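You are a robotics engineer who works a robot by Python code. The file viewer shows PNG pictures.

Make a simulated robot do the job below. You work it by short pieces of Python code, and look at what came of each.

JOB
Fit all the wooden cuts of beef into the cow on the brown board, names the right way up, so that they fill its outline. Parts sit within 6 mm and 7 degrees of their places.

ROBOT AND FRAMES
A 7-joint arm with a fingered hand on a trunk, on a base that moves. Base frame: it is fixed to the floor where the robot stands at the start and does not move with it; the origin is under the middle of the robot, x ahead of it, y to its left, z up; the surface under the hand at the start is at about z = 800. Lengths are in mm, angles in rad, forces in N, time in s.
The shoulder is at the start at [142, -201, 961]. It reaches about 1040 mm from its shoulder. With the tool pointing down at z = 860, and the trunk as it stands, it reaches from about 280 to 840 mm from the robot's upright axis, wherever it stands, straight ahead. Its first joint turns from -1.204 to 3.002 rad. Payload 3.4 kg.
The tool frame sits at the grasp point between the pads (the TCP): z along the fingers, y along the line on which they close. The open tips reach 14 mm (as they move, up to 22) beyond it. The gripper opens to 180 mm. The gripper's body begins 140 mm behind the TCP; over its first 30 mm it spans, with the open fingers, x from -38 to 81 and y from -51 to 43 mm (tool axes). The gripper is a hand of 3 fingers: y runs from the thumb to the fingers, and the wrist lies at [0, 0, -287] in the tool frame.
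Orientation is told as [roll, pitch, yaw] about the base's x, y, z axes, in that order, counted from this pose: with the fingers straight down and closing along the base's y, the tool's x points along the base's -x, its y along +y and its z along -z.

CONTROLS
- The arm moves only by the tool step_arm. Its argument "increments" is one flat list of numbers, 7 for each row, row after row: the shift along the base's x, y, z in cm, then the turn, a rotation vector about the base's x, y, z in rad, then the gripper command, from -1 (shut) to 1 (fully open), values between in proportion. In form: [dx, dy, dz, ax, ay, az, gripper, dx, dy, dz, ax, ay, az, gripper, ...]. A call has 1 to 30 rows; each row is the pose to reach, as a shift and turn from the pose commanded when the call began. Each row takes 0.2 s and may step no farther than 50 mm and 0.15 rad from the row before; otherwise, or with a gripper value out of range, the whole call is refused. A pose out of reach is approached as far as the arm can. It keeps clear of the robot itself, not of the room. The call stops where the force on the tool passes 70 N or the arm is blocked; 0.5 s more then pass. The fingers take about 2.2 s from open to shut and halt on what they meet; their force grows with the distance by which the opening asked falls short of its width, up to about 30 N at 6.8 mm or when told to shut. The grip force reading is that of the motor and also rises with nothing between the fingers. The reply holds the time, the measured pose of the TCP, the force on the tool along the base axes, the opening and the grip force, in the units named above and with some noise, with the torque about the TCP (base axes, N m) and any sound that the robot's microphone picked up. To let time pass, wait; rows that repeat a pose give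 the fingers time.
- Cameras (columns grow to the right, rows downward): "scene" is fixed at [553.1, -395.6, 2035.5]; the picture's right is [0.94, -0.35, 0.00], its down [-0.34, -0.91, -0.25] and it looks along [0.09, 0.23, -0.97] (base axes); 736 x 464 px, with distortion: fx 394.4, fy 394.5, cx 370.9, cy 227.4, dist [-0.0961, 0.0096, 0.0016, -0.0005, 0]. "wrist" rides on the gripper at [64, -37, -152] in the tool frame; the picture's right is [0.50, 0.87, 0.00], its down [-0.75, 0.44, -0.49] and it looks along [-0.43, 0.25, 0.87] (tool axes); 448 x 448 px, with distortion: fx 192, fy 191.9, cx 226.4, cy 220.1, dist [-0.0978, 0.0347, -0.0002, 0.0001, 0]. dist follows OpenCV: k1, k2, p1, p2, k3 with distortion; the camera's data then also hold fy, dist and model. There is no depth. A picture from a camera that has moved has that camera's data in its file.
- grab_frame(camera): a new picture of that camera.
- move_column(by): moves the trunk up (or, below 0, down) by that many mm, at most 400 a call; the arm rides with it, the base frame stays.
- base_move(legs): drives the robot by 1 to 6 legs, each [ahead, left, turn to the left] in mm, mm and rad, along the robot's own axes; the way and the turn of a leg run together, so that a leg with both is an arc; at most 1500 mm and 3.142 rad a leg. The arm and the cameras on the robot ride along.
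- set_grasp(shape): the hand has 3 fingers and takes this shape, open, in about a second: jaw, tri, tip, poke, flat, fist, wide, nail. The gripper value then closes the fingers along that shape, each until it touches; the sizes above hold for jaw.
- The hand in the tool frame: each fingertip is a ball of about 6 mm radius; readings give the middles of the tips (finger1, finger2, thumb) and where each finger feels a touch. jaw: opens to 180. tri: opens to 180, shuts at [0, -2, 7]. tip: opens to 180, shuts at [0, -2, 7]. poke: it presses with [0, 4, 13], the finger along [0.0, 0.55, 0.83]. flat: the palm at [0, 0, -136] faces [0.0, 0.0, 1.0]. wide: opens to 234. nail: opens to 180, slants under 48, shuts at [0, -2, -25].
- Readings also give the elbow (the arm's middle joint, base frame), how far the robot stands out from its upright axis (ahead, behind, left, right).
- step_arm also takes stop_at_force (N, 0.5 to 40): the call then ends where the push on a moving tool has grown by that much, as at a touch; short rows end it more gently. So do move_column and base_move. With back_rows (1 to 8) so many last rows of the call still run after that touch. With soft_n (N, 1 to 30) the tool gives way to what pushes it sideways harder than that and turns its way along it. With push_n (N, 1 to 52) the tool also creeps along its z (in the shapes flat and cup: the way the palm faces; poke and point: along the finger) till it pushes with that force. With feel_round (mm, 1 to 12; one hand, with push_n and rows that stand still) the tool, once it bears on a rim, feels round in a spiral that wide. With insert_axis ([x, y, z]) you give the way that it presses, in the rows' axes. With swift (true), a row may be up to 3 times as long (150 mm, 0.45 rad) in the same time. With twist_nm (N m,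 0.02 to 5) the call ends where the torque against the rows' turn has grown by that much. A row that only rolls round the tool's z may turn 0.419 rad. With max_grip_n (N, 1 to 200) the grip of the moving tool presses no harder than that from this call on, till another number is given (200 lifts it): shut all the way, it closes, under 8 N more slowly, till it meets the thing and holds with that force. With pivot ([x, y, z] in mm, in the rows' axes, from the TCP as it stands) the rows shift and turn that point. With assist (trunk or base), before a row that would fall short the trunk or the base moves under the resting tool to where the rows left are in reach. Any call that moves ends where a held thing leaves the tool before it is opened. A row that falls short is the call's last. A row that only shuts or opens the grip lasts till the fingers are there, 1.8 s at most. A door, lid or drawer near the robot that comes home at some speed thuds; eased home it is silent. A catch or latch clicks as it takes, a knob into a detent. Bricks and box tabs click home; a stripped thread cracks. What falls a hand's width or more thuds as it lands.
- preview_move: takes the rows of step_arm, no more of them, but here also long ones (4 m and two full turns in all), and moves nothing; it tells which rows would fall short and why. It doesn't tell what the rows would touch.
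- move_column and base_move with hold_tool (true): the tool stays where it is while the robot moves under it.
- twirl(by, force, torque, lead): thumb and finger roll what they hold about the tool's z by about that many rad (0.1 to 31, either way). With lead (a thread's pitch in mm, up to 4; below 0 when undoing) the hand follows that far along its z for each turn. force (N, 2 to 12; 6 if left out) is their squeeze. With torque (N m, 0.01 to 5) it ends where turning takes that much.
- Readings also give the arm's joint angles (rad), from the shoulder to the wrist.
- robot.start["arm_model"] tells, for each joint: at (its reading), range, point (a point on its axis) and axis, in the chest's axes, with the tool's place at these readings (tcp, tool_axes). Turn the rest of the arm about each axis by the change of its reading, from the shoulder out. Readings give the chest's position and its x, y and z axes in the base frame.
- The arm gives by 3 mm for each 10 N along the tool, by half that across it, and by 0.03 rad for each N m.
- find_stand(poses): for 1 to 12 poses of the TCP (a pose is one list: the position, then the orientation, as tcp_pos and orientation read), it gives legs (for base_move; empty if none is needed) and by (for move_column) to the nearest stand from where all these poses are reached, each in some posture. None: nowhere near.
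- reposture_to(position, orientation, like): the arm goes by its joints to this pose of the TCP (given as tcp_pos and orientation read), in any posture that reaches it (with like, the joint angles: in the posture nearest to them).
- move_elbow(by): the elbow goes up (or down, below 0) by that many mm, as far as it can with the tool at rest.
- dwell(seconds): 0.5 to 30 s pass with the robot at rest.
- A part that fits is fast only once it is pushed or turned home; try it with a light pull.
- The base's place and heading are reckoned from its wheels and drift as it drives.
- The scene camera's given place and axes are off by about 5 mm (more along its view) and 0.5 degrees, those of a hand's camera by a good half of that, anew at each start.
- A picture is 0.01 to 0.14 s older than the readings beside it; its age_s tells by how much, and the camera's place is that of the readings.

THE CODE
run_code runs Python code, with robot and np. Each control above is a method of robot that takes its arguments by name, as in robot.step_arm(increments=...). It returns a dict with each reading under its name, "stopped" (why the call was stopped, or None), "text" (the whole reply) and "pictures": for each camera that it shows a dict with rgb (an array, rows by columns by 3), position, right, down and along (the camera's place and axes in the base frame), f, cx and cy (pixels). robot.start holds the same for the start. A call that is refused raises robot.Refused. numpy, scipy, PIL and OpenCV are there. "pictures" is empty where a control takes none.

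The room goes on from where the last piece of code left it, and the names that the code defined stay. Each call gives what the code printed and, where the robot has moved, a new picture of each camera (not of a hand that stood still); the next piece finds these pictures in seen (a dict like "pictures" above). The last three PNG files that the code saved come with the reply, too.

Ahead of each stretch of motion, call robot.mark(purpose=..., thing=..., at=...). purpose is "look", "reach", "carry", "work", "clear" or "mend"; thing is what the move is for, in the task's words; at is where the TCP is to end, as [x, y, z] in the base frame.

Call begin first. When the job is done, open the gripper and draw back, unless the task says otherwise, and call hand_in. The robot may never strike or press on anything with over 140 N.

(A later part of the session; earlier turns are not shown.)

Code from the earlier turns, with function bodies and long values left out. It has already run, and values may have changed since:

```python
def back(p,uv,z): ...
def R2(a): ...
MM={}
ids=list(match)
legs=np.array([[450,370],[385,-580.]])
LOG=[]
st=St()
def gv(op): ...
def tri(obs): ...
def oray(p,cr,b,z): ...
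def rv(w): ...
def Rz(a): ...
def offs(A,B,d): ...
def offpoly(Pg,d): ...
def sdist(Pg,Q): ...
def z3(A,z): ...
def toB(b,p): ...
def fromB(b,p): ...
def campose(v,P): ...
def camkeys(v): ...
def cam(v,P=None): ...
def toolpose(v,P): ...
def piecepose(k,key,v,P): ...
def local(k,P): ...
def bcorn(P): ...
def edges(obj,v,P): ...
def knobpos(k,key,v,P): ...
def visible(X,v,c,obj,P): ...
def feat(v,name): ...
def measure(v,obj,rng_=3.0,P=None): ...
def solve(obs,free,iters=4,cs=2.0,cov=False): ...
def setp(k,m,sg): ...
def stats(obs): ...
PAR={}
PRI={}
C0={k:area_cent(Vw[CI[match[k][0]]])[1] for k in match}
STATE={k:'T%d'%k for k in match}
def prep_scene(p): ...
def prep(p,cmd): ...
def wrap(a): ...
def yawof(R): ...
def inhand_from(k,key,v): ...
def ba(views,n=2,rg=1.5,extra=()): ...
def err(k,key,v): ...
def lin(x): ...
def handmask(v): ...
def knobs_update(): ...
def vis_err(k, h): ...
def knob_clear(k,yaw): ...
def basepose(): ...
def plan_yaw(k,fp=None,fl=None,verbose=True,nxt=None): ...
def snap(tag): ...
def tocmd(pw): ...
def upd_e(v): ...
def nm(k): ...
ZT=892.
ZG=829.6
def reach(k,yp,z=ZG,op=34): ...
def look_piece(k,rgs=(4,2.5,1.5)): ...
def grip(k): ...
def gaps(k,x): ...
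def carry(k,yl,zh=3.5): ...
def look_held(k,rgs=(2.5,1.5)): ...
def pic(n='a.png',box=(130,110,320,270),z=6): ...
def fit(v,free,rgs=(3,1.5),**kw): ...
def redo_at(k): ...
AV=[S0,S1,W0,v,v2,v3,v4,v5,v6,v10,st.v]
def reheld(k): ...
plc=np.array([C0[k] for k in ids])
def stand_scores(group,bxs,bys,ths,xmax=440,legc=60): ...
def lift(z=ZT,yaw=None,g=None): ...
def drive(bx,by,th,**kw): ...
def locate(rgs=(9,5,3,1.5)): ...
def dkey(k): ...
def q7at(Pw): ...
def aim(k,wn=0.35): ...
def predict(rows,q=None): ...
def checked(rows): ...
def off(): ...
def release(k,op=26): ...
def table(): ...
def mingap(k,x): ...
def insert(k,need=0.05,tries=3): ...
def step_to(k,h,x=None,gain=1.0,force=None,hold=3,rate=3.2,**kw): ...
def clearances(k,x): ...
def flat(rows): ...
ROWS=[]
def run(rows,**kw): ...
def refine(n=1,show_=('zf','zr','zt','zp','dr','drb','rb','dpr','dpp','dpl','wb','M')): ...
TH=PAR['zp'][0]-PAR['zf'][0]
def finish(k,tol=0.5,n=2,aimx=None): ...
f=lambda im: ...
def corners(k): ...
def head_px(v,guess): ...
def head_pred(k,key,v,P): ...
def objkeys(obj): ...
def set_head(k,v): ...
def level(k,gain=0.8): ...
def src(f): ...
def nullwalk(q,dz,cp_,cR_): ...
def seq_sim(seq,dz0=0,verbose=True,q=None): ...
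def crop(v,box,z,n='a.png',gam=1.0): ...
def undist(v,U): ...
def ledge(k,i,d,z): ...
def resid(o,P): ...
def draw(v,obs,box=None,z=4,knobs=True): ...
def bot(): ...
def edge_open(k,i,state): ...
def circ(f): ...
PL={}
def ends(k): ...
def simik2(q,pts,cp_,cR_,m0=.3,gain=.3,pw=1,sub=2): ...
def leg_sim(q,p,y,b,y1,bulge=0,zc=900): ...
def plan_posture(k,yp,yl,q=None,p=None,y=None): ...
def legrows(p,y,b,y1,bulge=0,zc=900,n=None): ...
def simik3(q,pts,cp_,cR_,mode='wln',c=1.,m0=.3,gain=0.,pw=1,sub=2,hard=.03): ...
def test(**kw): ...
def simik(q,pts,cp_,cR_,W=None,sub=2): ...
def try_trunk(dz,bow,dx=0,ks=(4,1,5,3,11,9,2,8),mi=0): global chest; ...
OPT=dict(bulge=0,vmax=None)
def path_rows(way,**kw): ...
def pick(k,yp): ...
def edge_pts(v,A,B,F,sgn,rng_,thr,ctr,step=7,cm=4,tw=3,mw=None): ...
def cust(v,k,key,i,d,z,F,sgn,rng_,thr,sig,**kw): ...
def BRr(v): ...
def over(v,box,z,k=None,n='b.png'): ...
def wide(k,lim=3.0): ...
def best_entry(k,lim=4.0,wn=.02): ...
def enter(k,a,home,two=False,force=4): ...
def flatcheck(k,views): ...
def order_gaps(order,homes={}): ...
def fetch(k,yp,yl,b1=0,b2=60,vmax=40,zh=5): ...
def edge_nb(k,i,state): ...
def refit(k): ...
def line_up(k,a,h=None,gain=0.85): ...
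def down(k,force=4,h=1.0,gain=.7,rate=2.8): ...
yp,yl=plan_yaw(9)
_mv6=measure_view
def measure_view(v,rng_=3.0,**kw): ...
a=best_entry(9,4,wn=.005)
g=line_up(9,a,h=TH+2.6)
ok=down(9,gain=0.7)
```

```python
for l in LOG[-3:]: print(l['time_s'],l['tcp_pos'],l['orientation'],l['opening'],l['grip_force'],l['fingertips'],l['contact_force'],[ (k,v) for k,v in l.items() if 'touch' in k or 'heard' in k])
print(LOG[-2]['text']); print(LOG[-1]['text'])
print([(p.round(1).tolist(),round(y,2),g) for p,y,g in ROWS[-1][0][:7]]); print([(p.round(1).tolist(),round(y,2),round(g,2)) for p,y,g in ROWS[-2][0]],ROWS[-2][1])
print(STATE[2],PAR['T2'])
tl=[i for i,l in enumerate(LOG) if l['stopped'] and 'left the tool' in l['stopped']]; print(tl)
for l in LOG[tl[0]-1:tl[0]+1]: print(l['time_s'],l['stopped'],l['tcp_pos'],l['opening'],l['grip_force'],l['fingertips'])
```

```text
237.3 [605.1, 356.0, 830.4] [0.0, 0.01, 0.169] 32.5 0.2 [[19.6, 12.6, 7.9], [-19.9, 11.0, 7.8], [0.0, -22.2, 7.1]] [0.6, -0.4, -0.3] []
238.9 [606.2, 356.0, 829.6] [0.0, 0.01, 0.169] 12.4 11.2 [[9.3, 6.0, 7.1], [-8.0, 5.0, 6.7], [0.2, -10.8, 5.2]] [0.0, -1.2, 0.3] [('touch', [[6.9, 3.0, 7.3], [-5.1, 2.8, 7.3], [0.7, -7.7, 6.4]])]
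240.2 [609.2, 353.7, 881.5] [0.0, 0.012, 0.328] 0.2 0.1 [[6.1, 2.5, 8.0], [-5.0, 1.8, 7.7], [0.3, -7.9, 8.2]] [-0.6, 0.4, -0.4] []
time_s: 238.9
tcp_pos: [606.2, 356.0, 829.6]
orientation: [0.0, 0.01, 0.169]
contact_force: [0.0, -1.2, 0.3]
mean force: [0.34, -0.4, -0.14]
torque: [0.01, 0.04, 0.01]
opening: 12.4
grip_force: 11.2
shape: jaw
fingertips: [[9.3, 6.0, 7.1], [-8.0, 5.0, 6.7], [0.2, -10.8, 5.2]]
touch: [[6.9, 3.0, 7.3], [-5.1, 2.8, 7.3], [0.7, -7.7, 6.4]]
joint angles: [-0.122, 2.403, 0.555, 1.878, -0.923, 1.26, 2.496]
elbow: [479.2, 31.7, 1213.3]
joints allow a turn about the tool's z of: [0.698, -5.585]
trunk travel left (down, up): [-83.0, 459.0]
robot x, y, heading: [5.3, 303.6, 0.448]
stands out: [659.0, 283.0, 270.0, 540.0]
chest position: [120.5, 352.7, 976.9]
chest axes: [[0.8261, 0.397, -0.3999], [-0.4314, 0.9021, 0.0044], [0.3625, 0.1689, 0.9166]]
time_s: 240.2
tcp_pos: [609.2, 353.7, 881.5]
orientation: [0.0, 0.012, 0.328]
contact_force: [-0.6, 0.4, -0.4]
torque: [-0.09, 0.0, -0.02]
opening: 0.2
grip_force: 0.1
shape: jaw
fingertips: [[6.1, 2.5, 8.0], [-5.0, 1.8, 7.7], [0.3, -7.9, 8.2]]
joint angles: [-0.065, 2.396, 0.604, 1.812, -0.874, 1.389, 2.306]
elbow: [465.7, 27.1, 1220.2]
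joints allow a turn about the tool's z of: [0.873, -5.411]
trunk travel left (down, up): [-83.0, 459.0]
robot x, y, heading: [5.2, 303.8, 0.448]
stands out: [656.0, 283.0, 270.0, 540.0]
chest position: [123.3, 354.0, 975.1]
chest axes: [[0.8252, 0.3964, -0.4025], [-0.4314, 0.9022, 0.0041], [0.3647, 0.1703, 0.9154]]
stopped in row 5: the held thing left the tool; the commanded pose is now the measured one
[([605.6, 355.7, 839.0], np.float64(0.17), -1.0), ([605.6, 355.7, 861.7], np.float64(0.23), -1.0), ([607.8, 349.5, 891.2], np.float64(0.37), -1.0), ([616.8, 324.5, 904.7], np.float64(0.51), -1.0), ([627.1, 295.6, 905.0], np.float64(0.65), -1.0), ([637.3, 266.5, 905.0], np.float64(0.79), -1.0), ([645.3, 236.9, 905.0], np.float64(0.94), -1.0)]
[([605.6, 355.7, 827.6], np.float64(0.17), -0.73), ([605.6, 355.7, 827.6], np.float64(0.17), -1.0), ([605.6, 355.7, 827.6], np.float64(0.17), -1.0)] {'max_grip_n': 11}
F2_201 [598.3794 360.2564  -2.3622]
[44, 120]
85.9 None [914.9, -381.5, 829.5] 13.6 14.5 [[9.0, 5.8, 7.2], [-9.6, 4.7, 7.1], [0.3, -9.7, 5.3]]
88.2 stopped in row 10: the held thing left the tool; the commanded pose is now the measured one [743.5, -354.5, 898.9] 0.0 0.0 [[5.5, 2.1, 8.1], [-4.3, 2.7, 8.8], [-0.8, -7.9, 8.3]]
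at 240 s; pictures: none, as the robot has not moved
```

```python
for i,l in enumerate(LOG):
    if i and l['opening']<16 and LOG[i-1]['opening']>20: n=LOG[i+1]; print(l['time_s'],'op',l['opening'],l['grip_force'],'z',[f[2] for f in l['fingertips']],'touch',l.get('touch'),'->',n['opening'],n['grip_force'],[f[2] for f in n['fingertips']],n.get('touch'))
Told=PAR['T2'].copy(); setp('T2b',Told,[15,15,.3]); STATE[2]='T2b'; v=snap('drop2'); c=cam(v)
print(back(c,np.array([[237.,158.]]),831.).round(1), back(c,np.array([[202.5,137.],[264.5,117.5],[279.,169.],[207.,187.]]),808.8).round(1)); print((local(2,PAR)@R2(Told[2]).T+Told[:2]).round(1))
```

```text
8.5 op 12.8 15.2 z [6.8, 6.5, 5.8] touch [[5.2, 3.5, 7.0], [-5.5, 2.9, 6.9], [0.4, -8.3, 6.3]] -> 12.4 15.0 [6.9, 7.2, 5.8] [[5.9, 2.6, 7.4], [-5.0, 2.5, 7.1], [0.4, -7.2, 5.7]]
22.1 op 11.1 14.6 z [6.5, 5.8, 6.3] touch [[7.3, 5.5, 7.6], [-6.1, 4.2, 6.4], [0.3, -3.7, 5.6]] -> 11.1 15.2 [5.8, 5.5, 6.3] [[6.4, 4.5, 5.8], [-8.0, 3.7, 5.3], [0.3, -5.3, 6.4]]
40.9 op 12.6 15.3 z [6.9, 6.1, 5.6] touch [[7.4, 3.9, 6.1], [-5.9, 4.9, 6.4], [0.3, -5.7, 6.0]] -> 11.7 15.1 [6.9, 6.1, 5.6] [[5.8, 3.8, 7.0], [-6.5, 5.0, 5.5], [-0.4, -5.3, 6.5]]
57.4 op 10.8 10.2 z [7.3, 7.0, 6.2] touch [[6.7, 4.2, 7.6], [-5.4, 3.6, 7.2], [0.3, -6.9, 5.8]] -> 9.9 10.8 [6.2, 6.3, 7.1] [[5.8, 4.3, 5.8], [-5.3, 3.4, 7.2], [-0.2, -7.5, 6.1]]
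71.1 op 14.0 14.4 z [6.0, 6.6, 6.1] touch [[6.0, 3.9, 5.5], [-3.8, 2.8, 5.8], [0.2, -8.0, 6.4]] -> 14.3 14.9 [6.0, 6.6, 6.1] [[6.0, 3.0, 5.9], [-4.6, 3.0, 6.2], [-0.2, -7.9, 5.8]]
85.9 op 13.6 14.5 z [7.2, 7.1, 5.3] touch [[7.3, 4.1, 6.9], [-5.4, 3.2, 6.3], [-0.1, -7.5, 6.1]] -> 0.0 0.0 [8.1, 8.8, 8.3] None
92.3 op 12.8 10.9 z [7.1, 5.2, 6.2] touch [[5.2, 3.9, 6.3], [-5.6, 3.8, 6.1], [-0.4, -6.5, 5.8]] -> 12.7 11.0 [7.1, 5.2, 6.2] [[5.0, 4.2, 5.4], [-6.3, 4.5, 5.6], [-0.1, -5.1, 6.7]]
115.9 op 10.8 7.6 z [6.8, 6.4, 6.8] touch [[4.8, 4.0, 6.9], [-7.0, 3.9, 7.3], [-0.8, -6.2, 8.0]] -> 11.3 11.3 [7.2, 6.4, 6.5] [[5.3, 3.6, 6.7], [-6.7, 4.1, 7.2], [-0.8, -5.4, 6.7]]
131.4 op 11.4 8.0 z [7.3, 7.7, 6.7] touch [[6.9, 3.1, 6.9], [-3.8, 2.0, 7.4], [0.1, -7.5, 7.3]] -> 12.5 11.5 [5.6, 7.0, 6.2] [[7.1, 2.7, 7.0], [-1.5, 1.3, 7.2], [-0.1, -10.0, 6.2]]
151.8 op 10.2 10.9 z [7.3, 7.4, 6.0] touch [[7.1, 3.6, 6.9], [-5.9, 4.3, 7.5], [0.0, -4.7, 7.5]] -> 9.9 11.0 [6.7, 6.9, 6.0] [[6.8, 4.2, 7.3], [-6.4, 3.9, 6.5], [0.3, -4.8, 6.9]]
166.3 op 10.2 11.2 z [7.0, 6.8, 6.1] touch [[5.0, 4.2, 7.3], [-7.0, 3.8, 7.2], [-0.1, -5.9, 7.5]] -> 10.1 10.7 [7.0, 6.8, 7.5] [[5.4, 3.3, 7.4], [-6.4, 3.9, 6.5], [0.5, -5.3, 7.3]]
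179.0 op 11.3 11.1 z [6.8, 7.2, 6.3] touch [[5.4, 2.1, 6.5], [-5.9, 3.4, 6.8], [0.0, -7.4, 6.4]] -> 11.2 11.3 [6.8, 7.1, 6.3] [[5.0, 2.6, 7.5], [-5.4, 4.1, 7.1], [0.4, -7.2, 6.1]]
194.3 op 11.5 11.2 z [7.2, 7.0, 6.2] touch [[6.3, 2.6, 7.8], [-4.3, 3.3, 7.1], [0.1, -8.2, 6.0]] -> 12.2 11.6 [7.2, 7.0, 6.2] [[6.2, 2.6, 6.3], [-5.2, 2.9, 6.8], [-0.4, -7.6, 5.7]]
208.5 op 12.0 10.8 z [6.6, 6.0, 6.1] touch [[6.8, 3.4, 6.5], [-7.1, 3.5, 6.9], [-0.7, -6.9, 6.5]] -> 11.9 10.5 [6.6, 6.2, 5.8] [[5.9, 3.3, 7.6], [-5.2, 3.5, 6.7], [-0.6, -6.8, 5.5]]
224.8 op 9.8 8.0 z [7.9, 7.2, 7.0] touch [[7.4, 3.7, 7.6], [-5.8, 4.3, 7.2], [0.0, -6.2, 7.3]] -> 9.8 10.9 [7.9, 7.2, 7.0] [[6.6, 4.0, 7.2], [-4.4, 3.0, 7.3], [-0.3, -5.6, 7.4]]
238.9 op 12.4 11.2 z [7.1, 6.7, 5.2] touch [[6.9, 3.0, 7.3], [-5.1, 2.8, 7.3], [0.7, -7.7, 6.4]] -> 0.2 0.1 [8.0, 7.7, 8.2] None
[[571.  342.6 831. ]] [[586.5 304.  808.8]
 [523.4 333.2 808.8]
 [543.4 389.2 808.8]
 [623.  349.  808.8]]
[[654.6 345.9]
 [621.9 378. ]
 [588.6 410.5]
 [568.6 387.8]
 [549.8 366.7]
 [601.2 315.9]]
at 240 s; pictures: none, as the robot has not moved
```

```python
setp('T2b',[569.5,343.5,Told[2]+.347],[6,6,.1]); st.e=np.zeros(3)
ob=fit(v,['T2b'],(7,4,2.5,1.5)); upd_e(v); st.v=v; st.ob=ob; print(PAR['T2b'],v['st'],PAR[v['C']],st.e); pic('b.png',box=(150,80,340,240),z=4); PRI['T2b']=(PAR['T2b'].copy(),np.array([2,2,.03]))
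GCL=gv(8.0); GRIP=16
_run=run
def run(rows,**kw): return _run([(p,y,GCL if g<=-.999 else g) for p,y,g in rows],**kw)
yp,yl=plan_yaw(2); plan_posture(2,yp,yl); print(st.p,st.g,st.t0)
```

```text
[569.1951 341.7146  -2.0065] {'bout': (3, 1.26), 'piece': (38, 0.12), 'head': (3, 0.21)} [-0.0017  0.0007  0.0019  0.01   -1.3917  1.0307] [-0.3848 -1.2195  1.194 ]
piece 2 ribs yaw now 0.33 pick 0.35 place 2.36 vis 0.25 clear 22.7 q7 2.5 -0.71 margins [0.39 0.42] [0. 0.]
   2 pick  [-0.15  2.28  0.68  1.98 -1.02  1.36  2.43] end 0.29 j2 path 0.18 j2 elbow [ 487.    1. 1180.] minz 1180 step 0.11
   2 place [ 1.28  2.08 -0.81  1.62 -1.25  1.66 -0.65] end 0.35 j6 path 0.03 j6 elbow [ 268. -179. 1094.] minz 1041 step 0.43
[609.2 353.7 881.5] -1.0 [-0.0039  0.0114]
at 240 s; pictures: b.png
```

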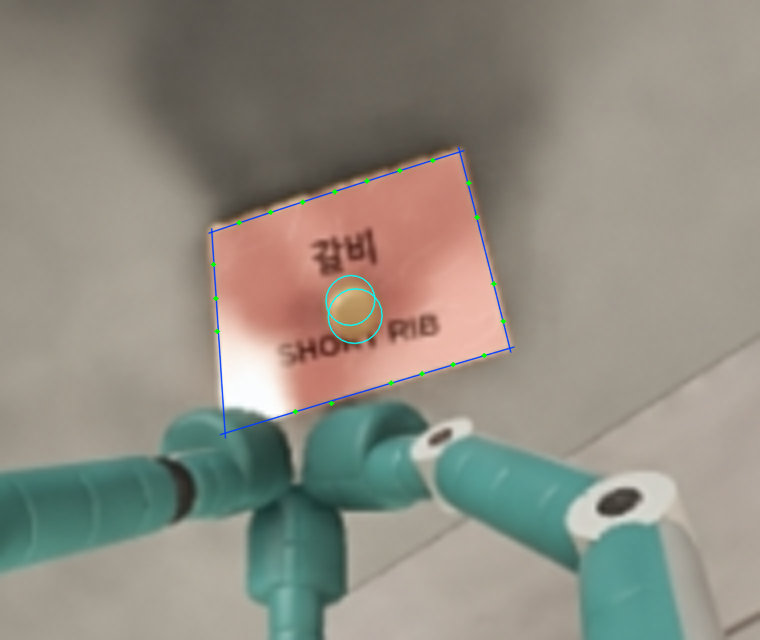

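```python
_robot=robot
class Mend:
    def __getattr__(s,n): return getattr(_robot,n)
    def mark(s,purpose,thing,at): return _robot.mark(purpose='mend',thing=thing,at=at)
robot=Mend(); OPT.update(bulge=0,vmax=None)
try: pick(2,yp)
finally: robot=_robot
print(st.r['text'])
```

```text
pred q [-0.13  2.29  0.65  1.98 -1.01  1.34  2.42] margin 0.28 j2 elbow [ 484.    3. 1185.] min z 1185.0 rows 7
 at 2 off [ 1.45 -2.19] z 829.7 moved [ 0.934 -2.5    0.012] n 22 e [-0.9 -1.5  1.3] {'piece': (32, 0.11)} F [0.3, 0.9, -1.5]
 grip 2 op 16.1 16.1 knob [ 0.55 -0.45] H [ -0.607  -0.697  -2.32  -19.808  -0.009  -0.003] turned 0.024 n 23 F [-0.9, 0.3, 1.0]
Traceback (most recent call last):
  File "code152", line 6, in <module>
    try: pick(2,yp)
         ~~~~^^^^^^
  File "code118", line 13, in pick
    AV.append(st.v); grip(k); print(' fingers',circ(st.r['fingertips']),st.r['joint angles'])
                     ~~~~^^^
RuntimeError: odd opening
at 243 s; pictures: scene, wrist, b.png
```

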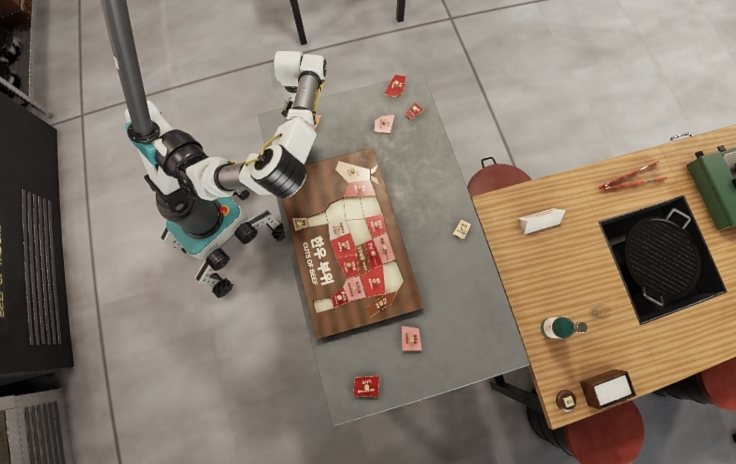

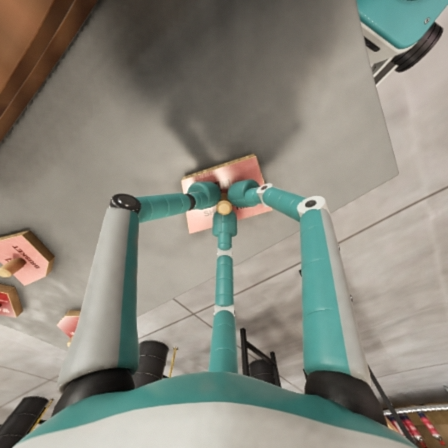

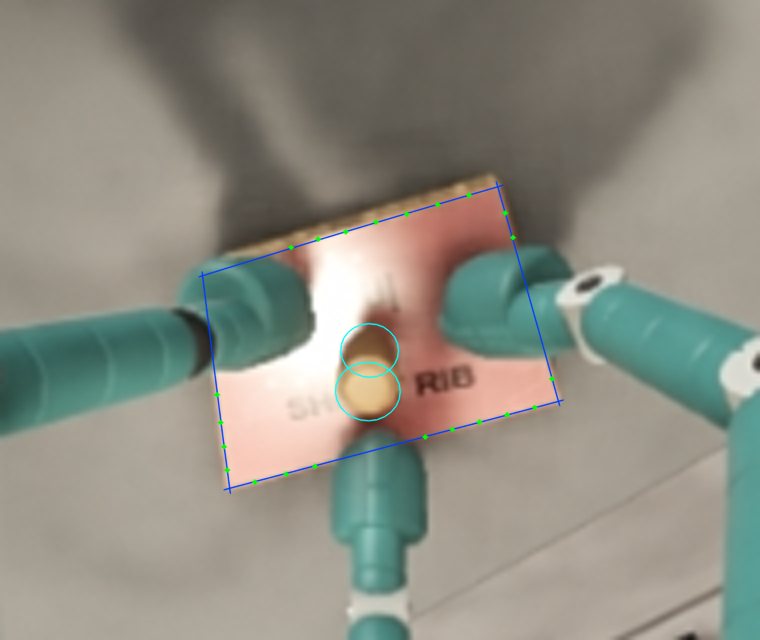

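```python
print(st.r['text']); print(circ(st.r['fingertips']),STATE[2],st.g); crop(st.v,(180,150,275,245),9,'a.png')
```

```text
time_s: 243.3
tcp_pos: [576.4, 334.3, 829.2]
orientation: [0.004, 0.005, 0.349]
contact_force: [-0.9, 0.3, 1.0]
mean force: [-0.01, 0.15, -0.11]
torque: [-0.01, 0.0, 0.02]
opening: 16.1
grip_force: 16.1
shape: jaw
fingertips: [[7.8, 5.8, 5.6], [-8.3, 4.7, 6.3], [-0.1, -10.1, 5.0]]
touch: [[4.6, 3.7, 6.0], [-5.7, 4.0, 5.8], [0.2, -6.9, 5.1]]
joint angles: [-0.051, 2.327, 0.553, 1.988, -0.967, 1.285, 2.377]
elbow: [466.6, 5.4, 1203.3]
joints allow a turn about the tool's z of: [0.873, -5.585]
trunk travel left (down, up): [-83.0, 459.0]
robot x, y, heading: [5.3, 303.6, 0.448]
stands out: [625.0, 283.0, 270.0, 562.0]
chest position: [121.2, 353.8, 975.0]
chest axes: [[0.8248, 0.3965, -0.4031], [-0.4314, 0.9021, 0.0046], [0.3655, 0.1701, 0.9151]]
(array([ 0.1, -0.3]), 9.8, array([130., 111., 119.])) F2_206 -0.9111111111111111
at 243 s; pictures: a.png
```

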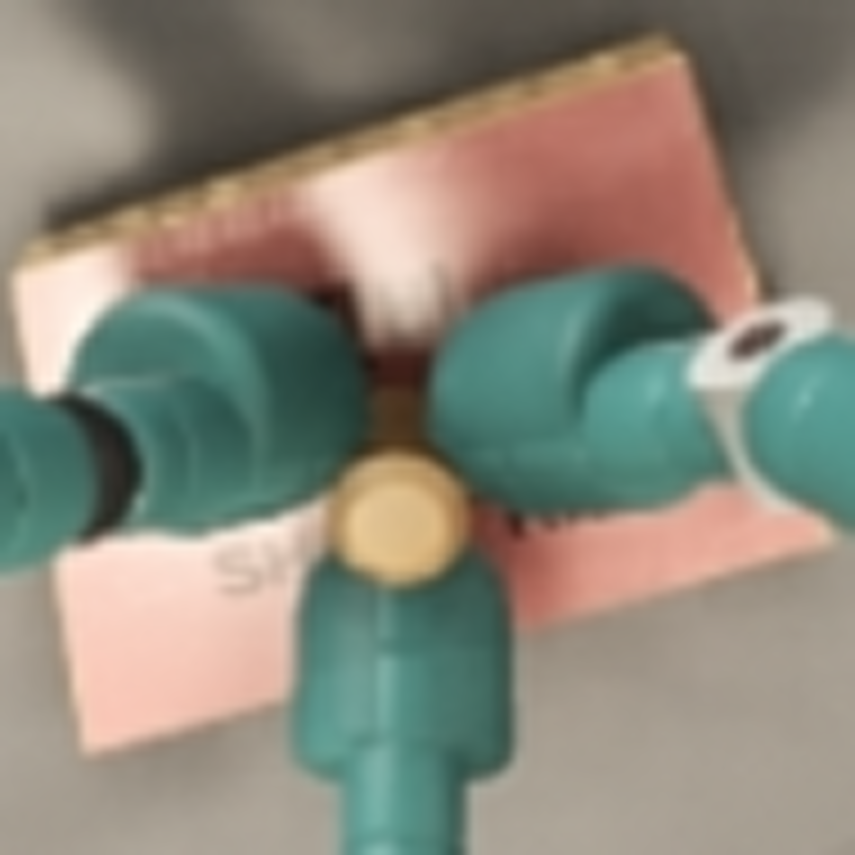

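```python
PEND={}; GRIP=8
def run(rows,**kw):
    kw={**PEND,**kw}; PEND.clear(); return _run(rows,**kw)
_grip=grip
def grip(k):
    try: _grip(k)
    except RuntimeError as e:
        if 'odd' not in str(e) or not 6<st.r['opening']<19 or len(st.r.get('touch') or [])<3: raise
PEND['max_grip_n']=8; OPT.update(bulge=50,vmax=40); carry(2,yl,zh=6); AV.append(st.v); pic('a.png',z=5); print(corners(2),circ(st.r['fingertips']),st.r['joint angles'],st.v['st'],st.r['opening'],st.r['grip_force'],st.r['fingertips'])
```

```text
pred q [ 1.25  2.08 -0.76  1.59 -1.23  1.7  -0.63] margin 0.31 j6 elbow [ 269. -177. 1098.] min z 1047.0 rows 20
 held 2 x [-0.062  2.002  0.006] aim [-0.059  0.474  0.001] h 19.23 tilt [0.013 0.007] lo/hi 18.5 20.1 gaps {9: 2.85, 10: 3.32, 12: 0.44, 18: 1.24, 19: 0.86, 21: 3.08} dH [ 0.301 -0.342  0.008 -0.206  0.003 -0.006] n 16 e [-1.1 -1.2  1.7] F [0.4, 0.2, 0.1]
{'L2': 20.1, 'L25': 19.5, 'L3': 18.9, 'N3': 18.7, 'M3': 18.5, 'M2': 19.5} (array([-0.6, -0.4]), 10.4, array([124., 112., 124.])) [1.211, 2.094, -0.742, 1.604, -1.215, 1.682, -0.62] {'line': (12, 0.16), 'rimtop': (4, 0.52), 'rimbot': (13, 0.09), 'rimwall': (13, 0.45), 'bout': (29, 0.28), 'piece': (205, 0.29), 'head': (11, 0.2)} 15.6 7.6 [[7.8, 5.8, 5.6], [-9.5, 5.0, 6.0], [-0.1, -10.8, 5.5]]
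at 248 s; pictures: scene, wrist, a.png
```

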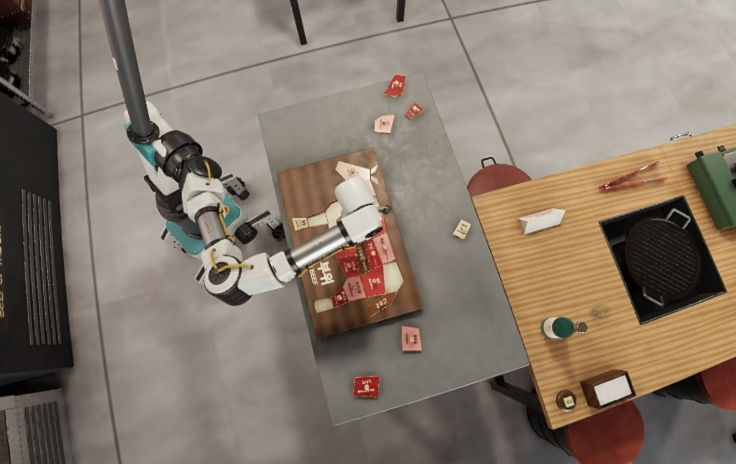

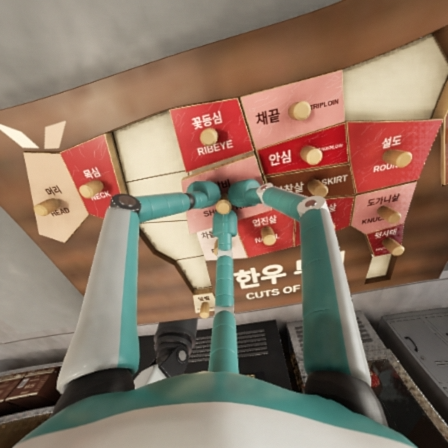

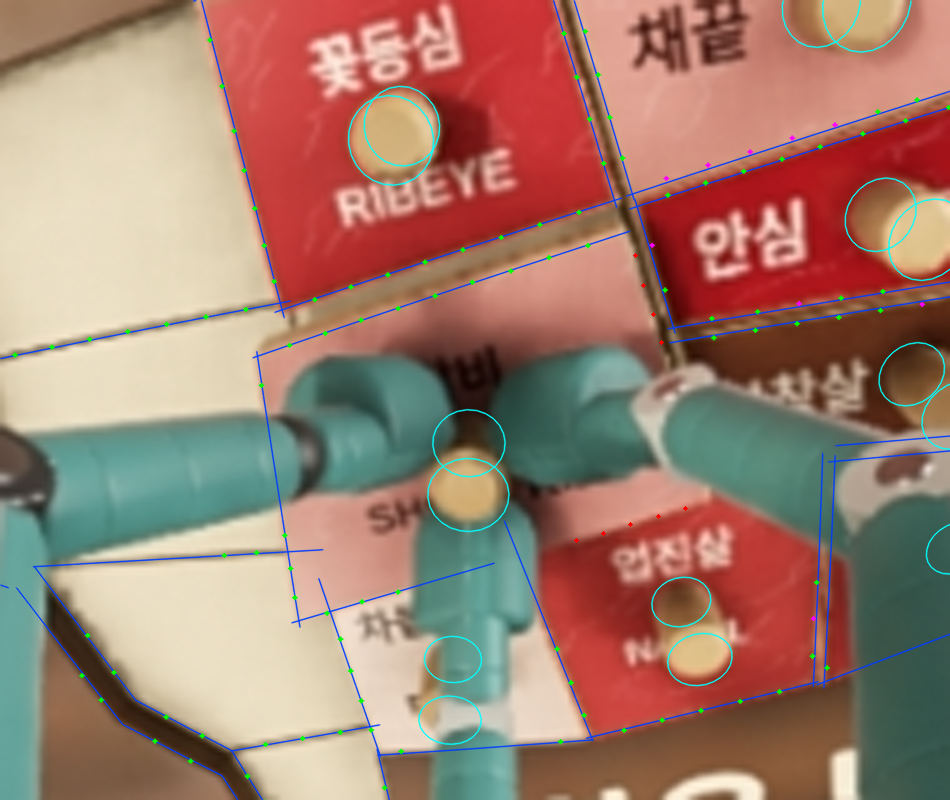

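```python
def upd_nb(k,sg=.35):
    nb=[STATE[j] for j in clearances(k,np.r_[C0[k],0]) if j!='rim']; old={n:PAR[n].copy() for n in nb}
    for n in nb: PRI[n]=(PAR[n].copy(),np.array([sg,sg,sg/40]))
    st.ob=fit(st.v,[STATE[k]]+nb,(1.5,1.5)); upd_e(st.v); e,w=err(k,STATE[k],st.v); st.x=np.r_[e[:2],w[2]]; st.h=e[2]-PAR['zp'][0]; st.w=w
    print('nb',{n:(PAR[n]-old[n]).round(3).tolist() for n in nb},st.x)
upd_nb(2); a=best_entry(2,3); print(a,gaps(2,a)); g=line_up(2,a,h=TH+2); print(g)
if g>0.05:
    ok=down(2); print(ok)
pic('b.png',z=4)
```

```text
nb {'P9': [-0.566, 0.238, -0.001], 'P10': [-0.226, -0.049, 0.002], 'P12': [-0.158, 0.228, 0.003], 'P18': [0.283, -0.3, -0.001], 'P19': [-0.025, 0.099, 0.002], 'P21': [0.129, 0.039, -0.005]} [-0.1165  2.0721  0.0069]
[-0.2173  0.6062  0.0038] {9: 1.26, 10: 1.98, 12: 0.66, 18: 0.8, 19: 0.72, 21: 1.61}
  dq [  7   2 -17   2  -3 -12  -5] cmd [-0.053 -1.306 -0.003] -5.0
 held 2 x [ 0.08  -0.727  0.001] aim [-0.217  0.606  0.004] h 14.67 tilt [ 0.026 -0.001] lo/hi 13.5 15.9 gaps {9: -0.0, 10: 0.67, 12: 0.37, 18: 1.09, 19: 0.89, 21: 0.26} dH [-0.094 -0.124  0.002  0.107 -0.011 -0.012] n 16 e [-1.1 -2.2  1.8] F [-0.2, -0.8, 0.2]
0.15947979133039333
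  dq [  9  -3 -37  15  -5 -31   5] cmd [-0.213  0.82   0.002] -13.7
 held 2 x [-0.051  0.503 -0.   ] aim [-0.217  0.606  0.004] h 0.25 tilt [ 0.029 -0.046] lo/hi -2.3 2.6 gaps {9: 1.27, 10: 1.77, 12: 0.44, 18: 0.99, 19: 0.72, 21: 1.5} dH [ 0.72   0.152  0.    -0.33  -0.045  0.016] n 23 e [-0.3 -2.2  1.5] F [-0.4, 0.3, 1.3]
{'L2': 0.3, 'L25': -1.0, 'L3': -2.3, 'N3': -0.8, 'M3': 0.5, 'M2': 2.6}
True
at 251 s; pictures: scene, wrist, b.png
```

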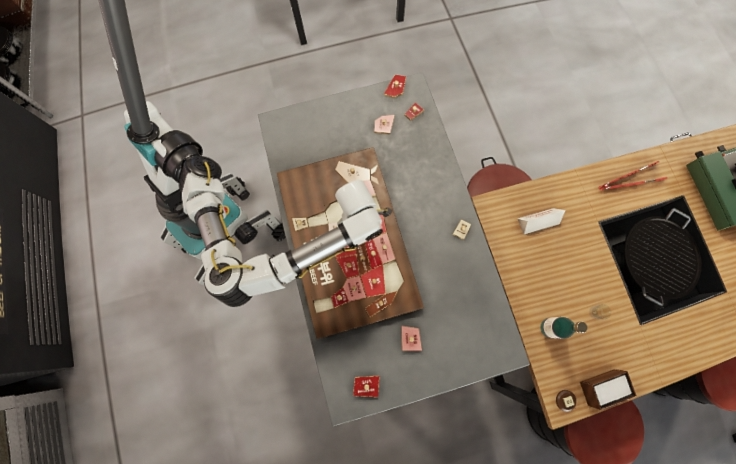

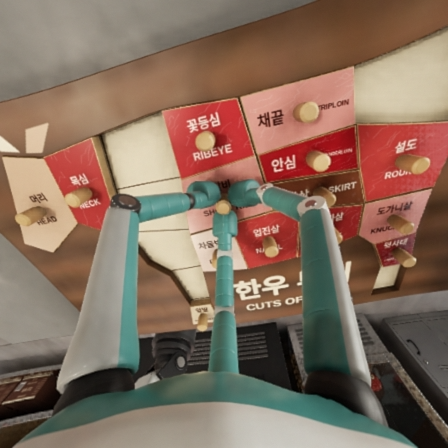

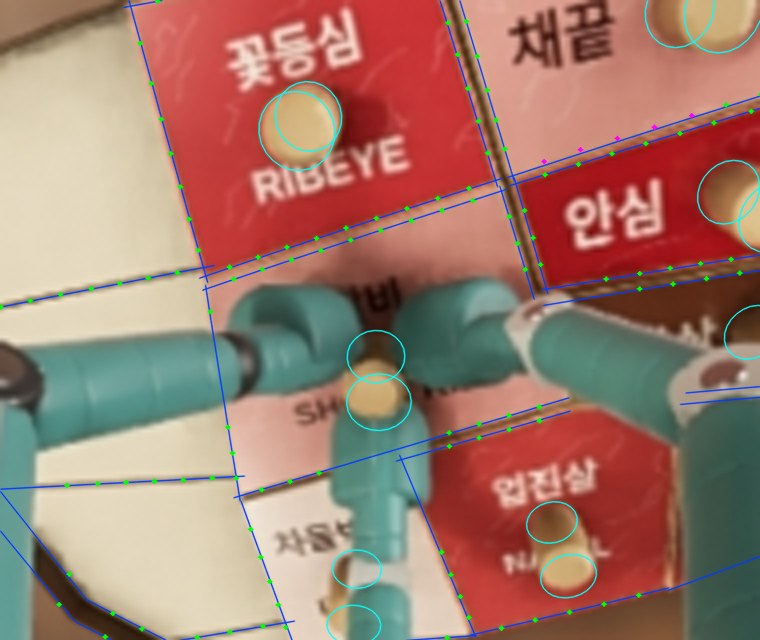

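```python
st.aim=np.array([-0.05,-0.7,0.]); step_to(2,0.5,gain=1.0,hold=2); v=release(2); AV.append(st.v); pic('b.png',z=4); table()
for g in ([6,7,8],[7,8],[6],[7]):
    o=stand_scores(g,range(-20,181,10),range(150,460,10),range(10,56,5)); print(g)
    for x in o[:4]: print('   ',round(x[0],2),x[1],x[2],x[3].tolist())
print(legs,PAR[st.B],basepose())
```

```text
dq [ 0  0 -2 -3  0  2 -3] cmd [ 0.001 -1.203  0.   ] 0.3
 held 2 x [ 0.092 -0.21   0.01 ] aim [-0.05 -0.7   0.  ] h 0.37 tilt [ 0.009 -0.047] lo/hi -1.3 2.0 gaps {9: 0.24, 10: 1.25, 12: 0.12, 18: 0.99, 19: 1.06, 21: 0.79} dH [ 1.004 -0.167  0.011 -0.332 -0.033  0.031] n 23 e [-0.2 -2.1  1.4] F [-0.1, 0.3, -0.2]
 placed 2 [-0.102 -0.341  0.003] gaps {9: 0.41, 10: 1.06, 12: 0.58, 18: 0.79, 19: 0.8, 21: 0.77} nb {'P9': [0.082, -0.068, 0.004], 'P10': [-0.007, 0.018, -0.001], 'P12': [0.134, -0.007, 0.005], 'P18': [0.179, -0.092, -0.003], 'P19': [-0.043, 0.163, 0.004], 'P21': [-0.003, -0.113, -0.0]} (221, 0.23) e [-0.2 -2.2  1.6] t 252.9
{1: [0.476, 0.738, -0.007], 2: [-0.102, -0.341, 0.003], 3: [-0.191, 0.226, 0.002], 4: [-0.245, 0.516, -0.003], 5: [0.724, -0.281, -0.002], 9: [-0.61, 0.021, -0.0], 10: [-0.112, -0.161, 0.003], 11: [-0.61, 1.283, 0.002], 12: [-0.271, 0.838, 0.008], 14: [0.599, -0.301, 0.001], 17: [-0.385, 0.094, -0.005], 18: [-0.14, -0.472, 0.006], 19: [0.005, 1.287, 0.009], 21: [0.231, -0.248, -0.007], 15: [1.125, 0.706, 0.007]}
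[6, 7, 8]
    0.15 (50, 420, 25) [0.15 0.15 0.25] [[195.0, 725.0], [377.0, 335.0]]
    0.15 (50, 430, 25) [0.17 0.14 0.24] [[195.0, 735.0], [377.0, 345.0]]
    0.15 (50, 410, 25) [0.14 0.15 0.25] [[195.0, 715.0], [377.0, 325.0]]
    0.15 (60, 400, 25) [0.15 0.14 0.24] [[205.0, 705.0], [387.0, 315.0]]
[7, 8]
    0.19 (70, 450, 20) [0.18 0.28] [[241.0, 741.0], [388.0, 337.0]]
    0.19 (70, 440, 20) [0.18 0.28] [[241.0, 731.0], [388.0, 327.0]]
    0.19 (80, 410, 20) [0.18 0.28] [[251.0, 701.0], [398.0, 297.0]]
    0.18 (80, 420, 20) [0.17 0.27] [[251.0, 711.0], [398.0, 307.0]]
[6]
    0.31 (60, 360, 35) [0.29] [[150.0, 685.0], [396.0, 333.0]]
    0.3 (50, 370, 35) [0.29] [[140.0, 695.0], [386.0, 343.0]]
    0.3 (70, 350, 35) [0.28] [[160.0, 675.0], [406.0, 323.0]]
    0.3 (60, 350, 35) [0.28] [[150.0, 675.0], [396.0, 323.0]]
[7]
    0.19 (70, 450, 20) [0.18] [[241.0, 741.0], [388.0, 337.0]]
    0.19 (70, 440, 20) [0.18] [[241.0, 731.0], [388.0, 327.0]]
    0.19 (80, 410, 20) [0.18] [[251.0, 701.0], [398.0, 297.0]]
    0.18 (80, 420, 20) [0.17] [[251.0, 711.0], [398.0, 307.0]]
[[ 450.  370.]
 [ 385. -580.]] [-7.5392  4.0091 -0.0014] [  5.3   303.6     0.448]
at 253 s; pictures: scene, wrist, b.png
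```

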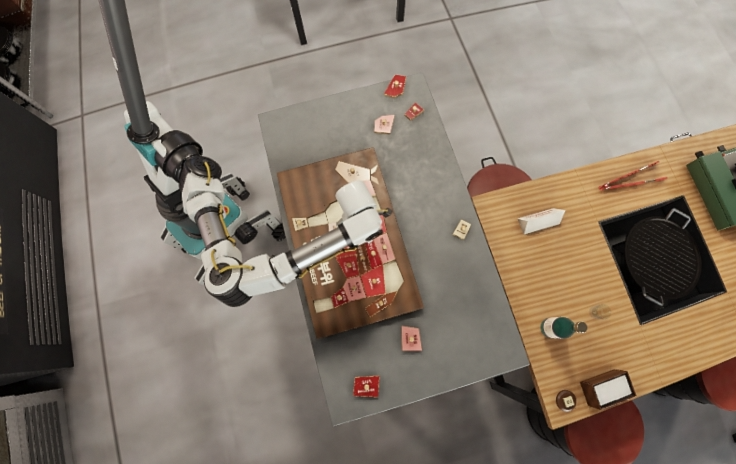

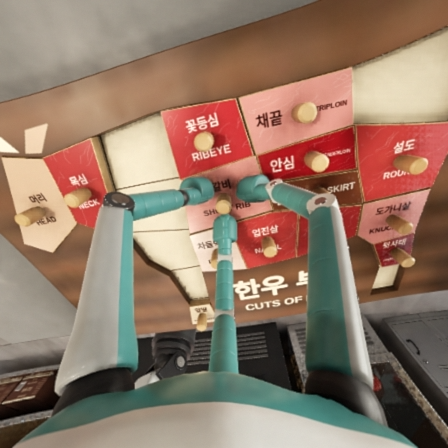

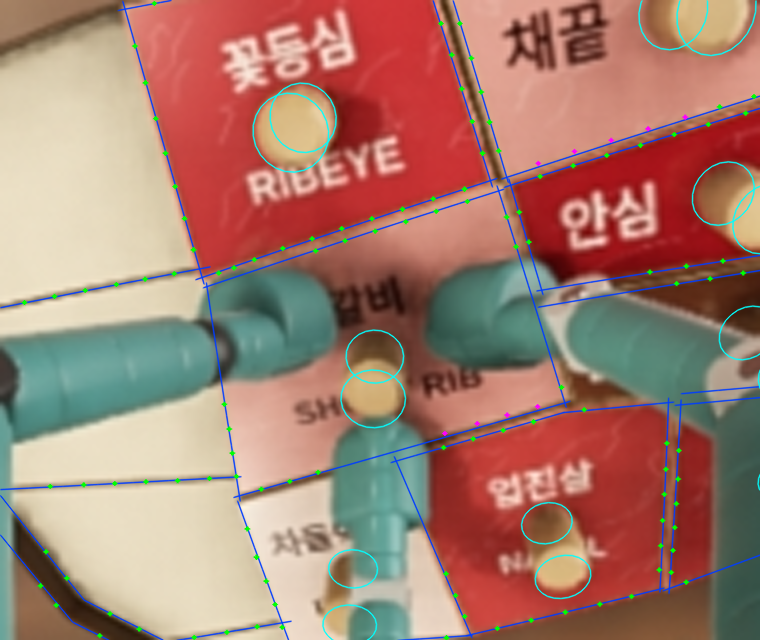

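```python
def stand2(group,bxs,bys,ths,legc=85,xmax=440):
    out=[]; j=[ids.index(k) for k in group]; pk=np.array([PAR[STATE[k]][:2] for k in group]); lg=np.array([[433,395],[463,395],[450,370],[390,-585.]])
    for bx in bxs:
      for by in bys:
        for th in ths:
            R=R2(np.radians(th)); b=np.array([bx,by]); lr=(lg-b)@R; dd=np.hypot(np.maximum(np.abs(lr[:,0])-262,0),np.maximum(np.abs(lr[:,1])-235,0)).min(); cs=np.array([[260,215],[260,-215]])@R.T+b
            if dd<legc or bx>160+0.075*by or (cs[:,0]-0.075*cs[:,1]).max()>xmax: continue
            a=MM['A']((pk-b)@R); c=MM['A']((plc[j]-b)@R); out.append((round(min(a.min()+.1,c.min()),3),(bx,by,th),a.round(2),c.round(2),round(dd)))
    return sorted(out,key=lambda x:-x[0])
for lc in (70,90,110):
    for x in stand2([6,7,8],range(-40,181,10),range(100,520,10),range(10,61,5),lc)[:4]: print(lc,x)
print()
for x in stand2([13,16,20],range(-40,201,10),range(-100,320,10),range(-10,41,5),90)[:5]: print(x)
for x in stand2([13,16,20,8],range(-40,201,10),range(-100,320,10),range(-10,41,5),90)[:3]: print(x)
```

```text
70 (np.float64(0.179), (70, 420, 20), array([0.08, 0.16, 0.37]), array([0.31, 0.19, 0.29]), 71)
70 (np.float64(0.175), (40, 390, 25), array([0.08, 0.12, 0.38]), array([0.3 , 0.17, 0.27]), 96)
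70 (np.float64(0.175), (60, 440, 20), array([0.08, 0.14, 0.37]), array([0.18, 0.2 , 0.29]), 73)
70 (np.float64(0.17), (40, 400, 25), array([0.1 , 0.13, 0.39]), array([0.26, 0.17, 0.27]), 92)
90 (np.float64(0.175), (40, 390, 25), array([0.08, 0.12, 0.38]), array([0.3 , 0.17, 0.27]), 96)
90 (np.float64(0.17), (40, 400, 25), array([0.1 , 0.13, 0.39]), array([0.26, 0.17, 0.27]), 92)
90 (np.float64(0.17), (50, 370, 25), array([0.07, 0.16, 0.38]), array([0.37, 0.17, 0.27]), 96)
90 (np.float64(0.164), (50, 380, 25), array([0.09, 0.18, 0.38]), array([0.37, 0.16, 0.26]), 91)
110 (np.float64(0.158), (30, 320, 30), array([0.06, 0.12, 0.38]), array([0.36, 0.16, 0.25]), 125)
110 (np.float64(0.157), (50, 290, 30), array([0.06, 0.18, 0.38]), array([0.32, 0.16, 0.25]), 122)
110 (np.float64(0.152), (40, 310, 30), array([0.07, 0.18, 0.38]), array([0.34, 0.15, 0.25]), 121)
110 (np.float64(0.152), (60, 280, 30), array([0.06, 0.2 , 0.38]), array([0.3 , 0.15, 0.25]), 119)

(np.float64(0.225), (90, 120, 10), array([0.13, 0.43, 0.28]), array([0.23, 0.37, 0.4 ]), 124)
(np.float64(0.218), (90, 130, 10), array([0.14, 0.43, 0.29]), array([0.22, 0.38, 0.4 ]), 122)
(np.float64(0.213), (90, 110, 10), array([0.13, 0.43, 0.28]), array([0.21, 0.36, 0.38]), 125)
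(np.float64(0.211), (90, 140, 10), array([0.12, 0.43, 0.29]), array([0.21, 0.39, 0.41]), 120)
(np.float64(0.205), (100, 120, 10), array([0.17, 0.42, 0.27]), array([0.2 , 0.38, 0.39]), 114)
(np.float64(0.099), (90, 220, 15), array([0.04, 0.41, 0.31, 0.04]), array([0.1 , 0.45, 0.43, 0.28]), 115)
(np.float64(0.098), (90, 230, 15), array([0.01, 0.4 , 0.32, 0.06]), array([0.1 , 0.45, 0.43, 0.29]), 112)
(np.float64(0.082), (90, 240, 15), array([-0.02,  0.39,  0.32,  0.07]), array([0.1 , 0.44, 0.43, 0.3 ]), 109)
at 253 s; pictures: none, as the robot has not moved
```

```python
robot.mark(purpose='clear',thing=nm(2),at=[float(st.p[0]),float(st.p[1]),ZT]); lift(g=gv(34))
T=PAR['T7']; robot.mark(purpose='reach',thing=nm(7),at=[float(T[0]),float(T[1]),ZG])
drive(50,315,30); v=locate(); AV.append(v); b=PAR[st.B]; print(toB(b,np.r_[basepose()[:2],0]),np.degrees(basepose()[2]+b[2]))
s_=(None,None,None)
for k in (7,8,6):
    yp,yl=plan_yaw(k); PL[k]=(k,yp,yl); plan_posture(k,yp,yl)
```

```text
leg [ 49. -18.] 0.077
None [62.2, 308.2, 0.523] [701.3, -46.8, 893.2] [0.001, -0.003, 2.397] 255.4 [0.1, 0.2, -0.2]
drift [-6.2324  3.5656 -0.0004] {'line': (9, 0.09), 'rimtop': (11, 0.16), 'rimbot': (8, 0.27), 'rimwall': (4, 0.35), 'bout': (35, 0.7), 'piece': (110, 0.33), 'head': (2, 2.52)} [ 0.0008  0.0012  0.      0.0074 -0.0025  0.2639]
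[ 56.1362 311.9877   0.    ] 29.942030764861745
piece 7 front shank yaw now 2.40 pick 2.95 place 2.44 vis 0.33 clear 13.1 q7 -1.02 -0.55 margins [0.28 0.14] [0.1 0.2]
   7 pick  [-0.46  2.36  0.47  0.88 -0.86  1.49 -1.05] end 0.21 j2 path 0.12 j2 elbow [ 614.   95. 1130.] minz 1120 step 0.22
   7 place [ 1.72  2.45 -1.01  2.14 -1.19  1.78 -0.56] end 0.12 j2 path 0.03 j6 elbow [ 185. -160. 1056.] minz 1042 step 0.48
piece 8 brisket yaw now 2.40 pick 2.28 place 2.62 vis 0.29 clear 22.9 q7 -0.08 -0.72 margins [0.47 0.26] [0.  0.1]
   8 pick  [-0.04  2.24  0.22  1.44 -0.93  1.37 -0.15] end 0.33 j2 path 0.25 j2 elbow [ 546.   13. 1175.] minz 1120 step 0.19
   8 place [ 1.56  2.32 -0.96  2.02 -1.2   1.7  -0.71] end 0.25 j2 path 0.20 j6 elbow [ 245. -163. 1083.] minz 1083 step 0.28
piece 6 rump yaw now 2.40 pick 2.15 place 2.71 vis 0.29 clear 13.7 q7 -0.01 -1.61 margins [0.16 0.36] [0.2 0. ]
   6 pick  [-0.6   2.45  0.76  0.9  -0.98  1.54 -0.04] end 0.11 j2 path 0.03 j2 elbow [ 632.  145. 1117.] minz 1117 step 0.28
   6 place [ 1.35  2.16 -1.07  1.1  -1.26  1.68 -1.56] end 0.33 j6 path 0.03 j6 elbow [ 324. -159. 1093.] minz 1047 step 0.45
at 255 s; pictures: scene, wrist
```

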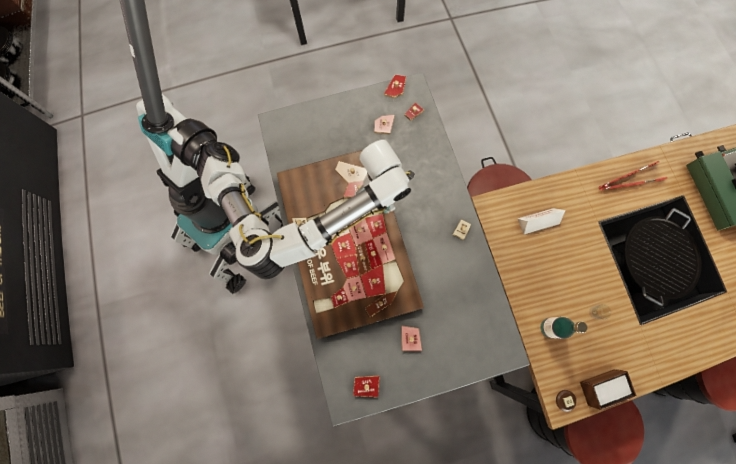

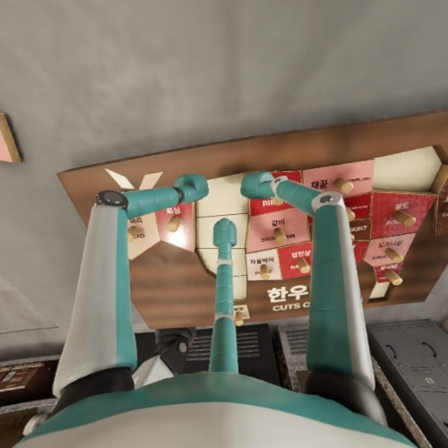

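```python
_,yp,yl=PL[7]; fetch(7,yp,yl,b2=50,vmax=38,zh=6); print(st.r['opening'],st.r['grip_force'])
```

```text
pred q [-0.45  2.36  0.44  0.89 -0.84  1.48 -1.06] margin 0.21 j2 elbow [ 613.   94. 1132.] min z 1118.0 rows 13
 at 7 off [-0.03 -2.04] z 827.2 moved [-0.062 -0.439 -0.012] n 13 e [ 0.3  2.2 -1.8] {'bout': (4, 0.08), 'piece': (37, 0.08)} F [0.5, 0.2, -0.8]
 grip 7 op 11.5 8.2 knob [-0.14 -0.51] H [ -0.747  -2.642  -2.374 -20.78   -0.002   0.004] turned 0.084 n 10 F [0.1, 0.1, 0.8]
 fingers (array([-0.6, -0.8]), 10.7, array([117., 118., 125.])) [-0.436, 2.375, 0.389, 0.892, -0.799, 1.47, -1.079]
  pred q [ 1.68  2.46 -0.97  2.12 -1.16  1.78 -0.52] margin 0.10 j2 elbow [ 183. -153. 1071.] min z 1071.0 rows 21
 held 7 x [ 0.958  0.021 -0.002] aim [ 0.527 -0.032  0.001] h 20.23 tilt [ 0.003 -0.01 ] lo/hi 19.9 20.6 gaps {'rim': 0.45, 4: 2.13, 18: 1.65} dH [-0.129 -0.217 -0.001  0.208 -0.008  0.004] n 10 e [0.6 1.1 0.4] F [0.5, -0.3, 1.2]
{'F1': 20.0, 'F2': 19.9, 'B2': 20.4, 'B1': 20.6} (array([-0.6, -0.8]), 10.7, array([117., 118., 125.])) [1.656, 2.475, -0.97, 2.117, -1.145, 1.761, -0.518] {'line': (19, 0.07), 'rimtop': (2, 0.95), 'rimbot': (7, 0.2), 'rimwall': (1, 0.18), 'bout': (17, 0.1), 'piece': (106, 0.27), 'head': (7, 0.7)}
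11.3 8.4
at 265 s; pictures: scene, wrist, b.png, a.png
```

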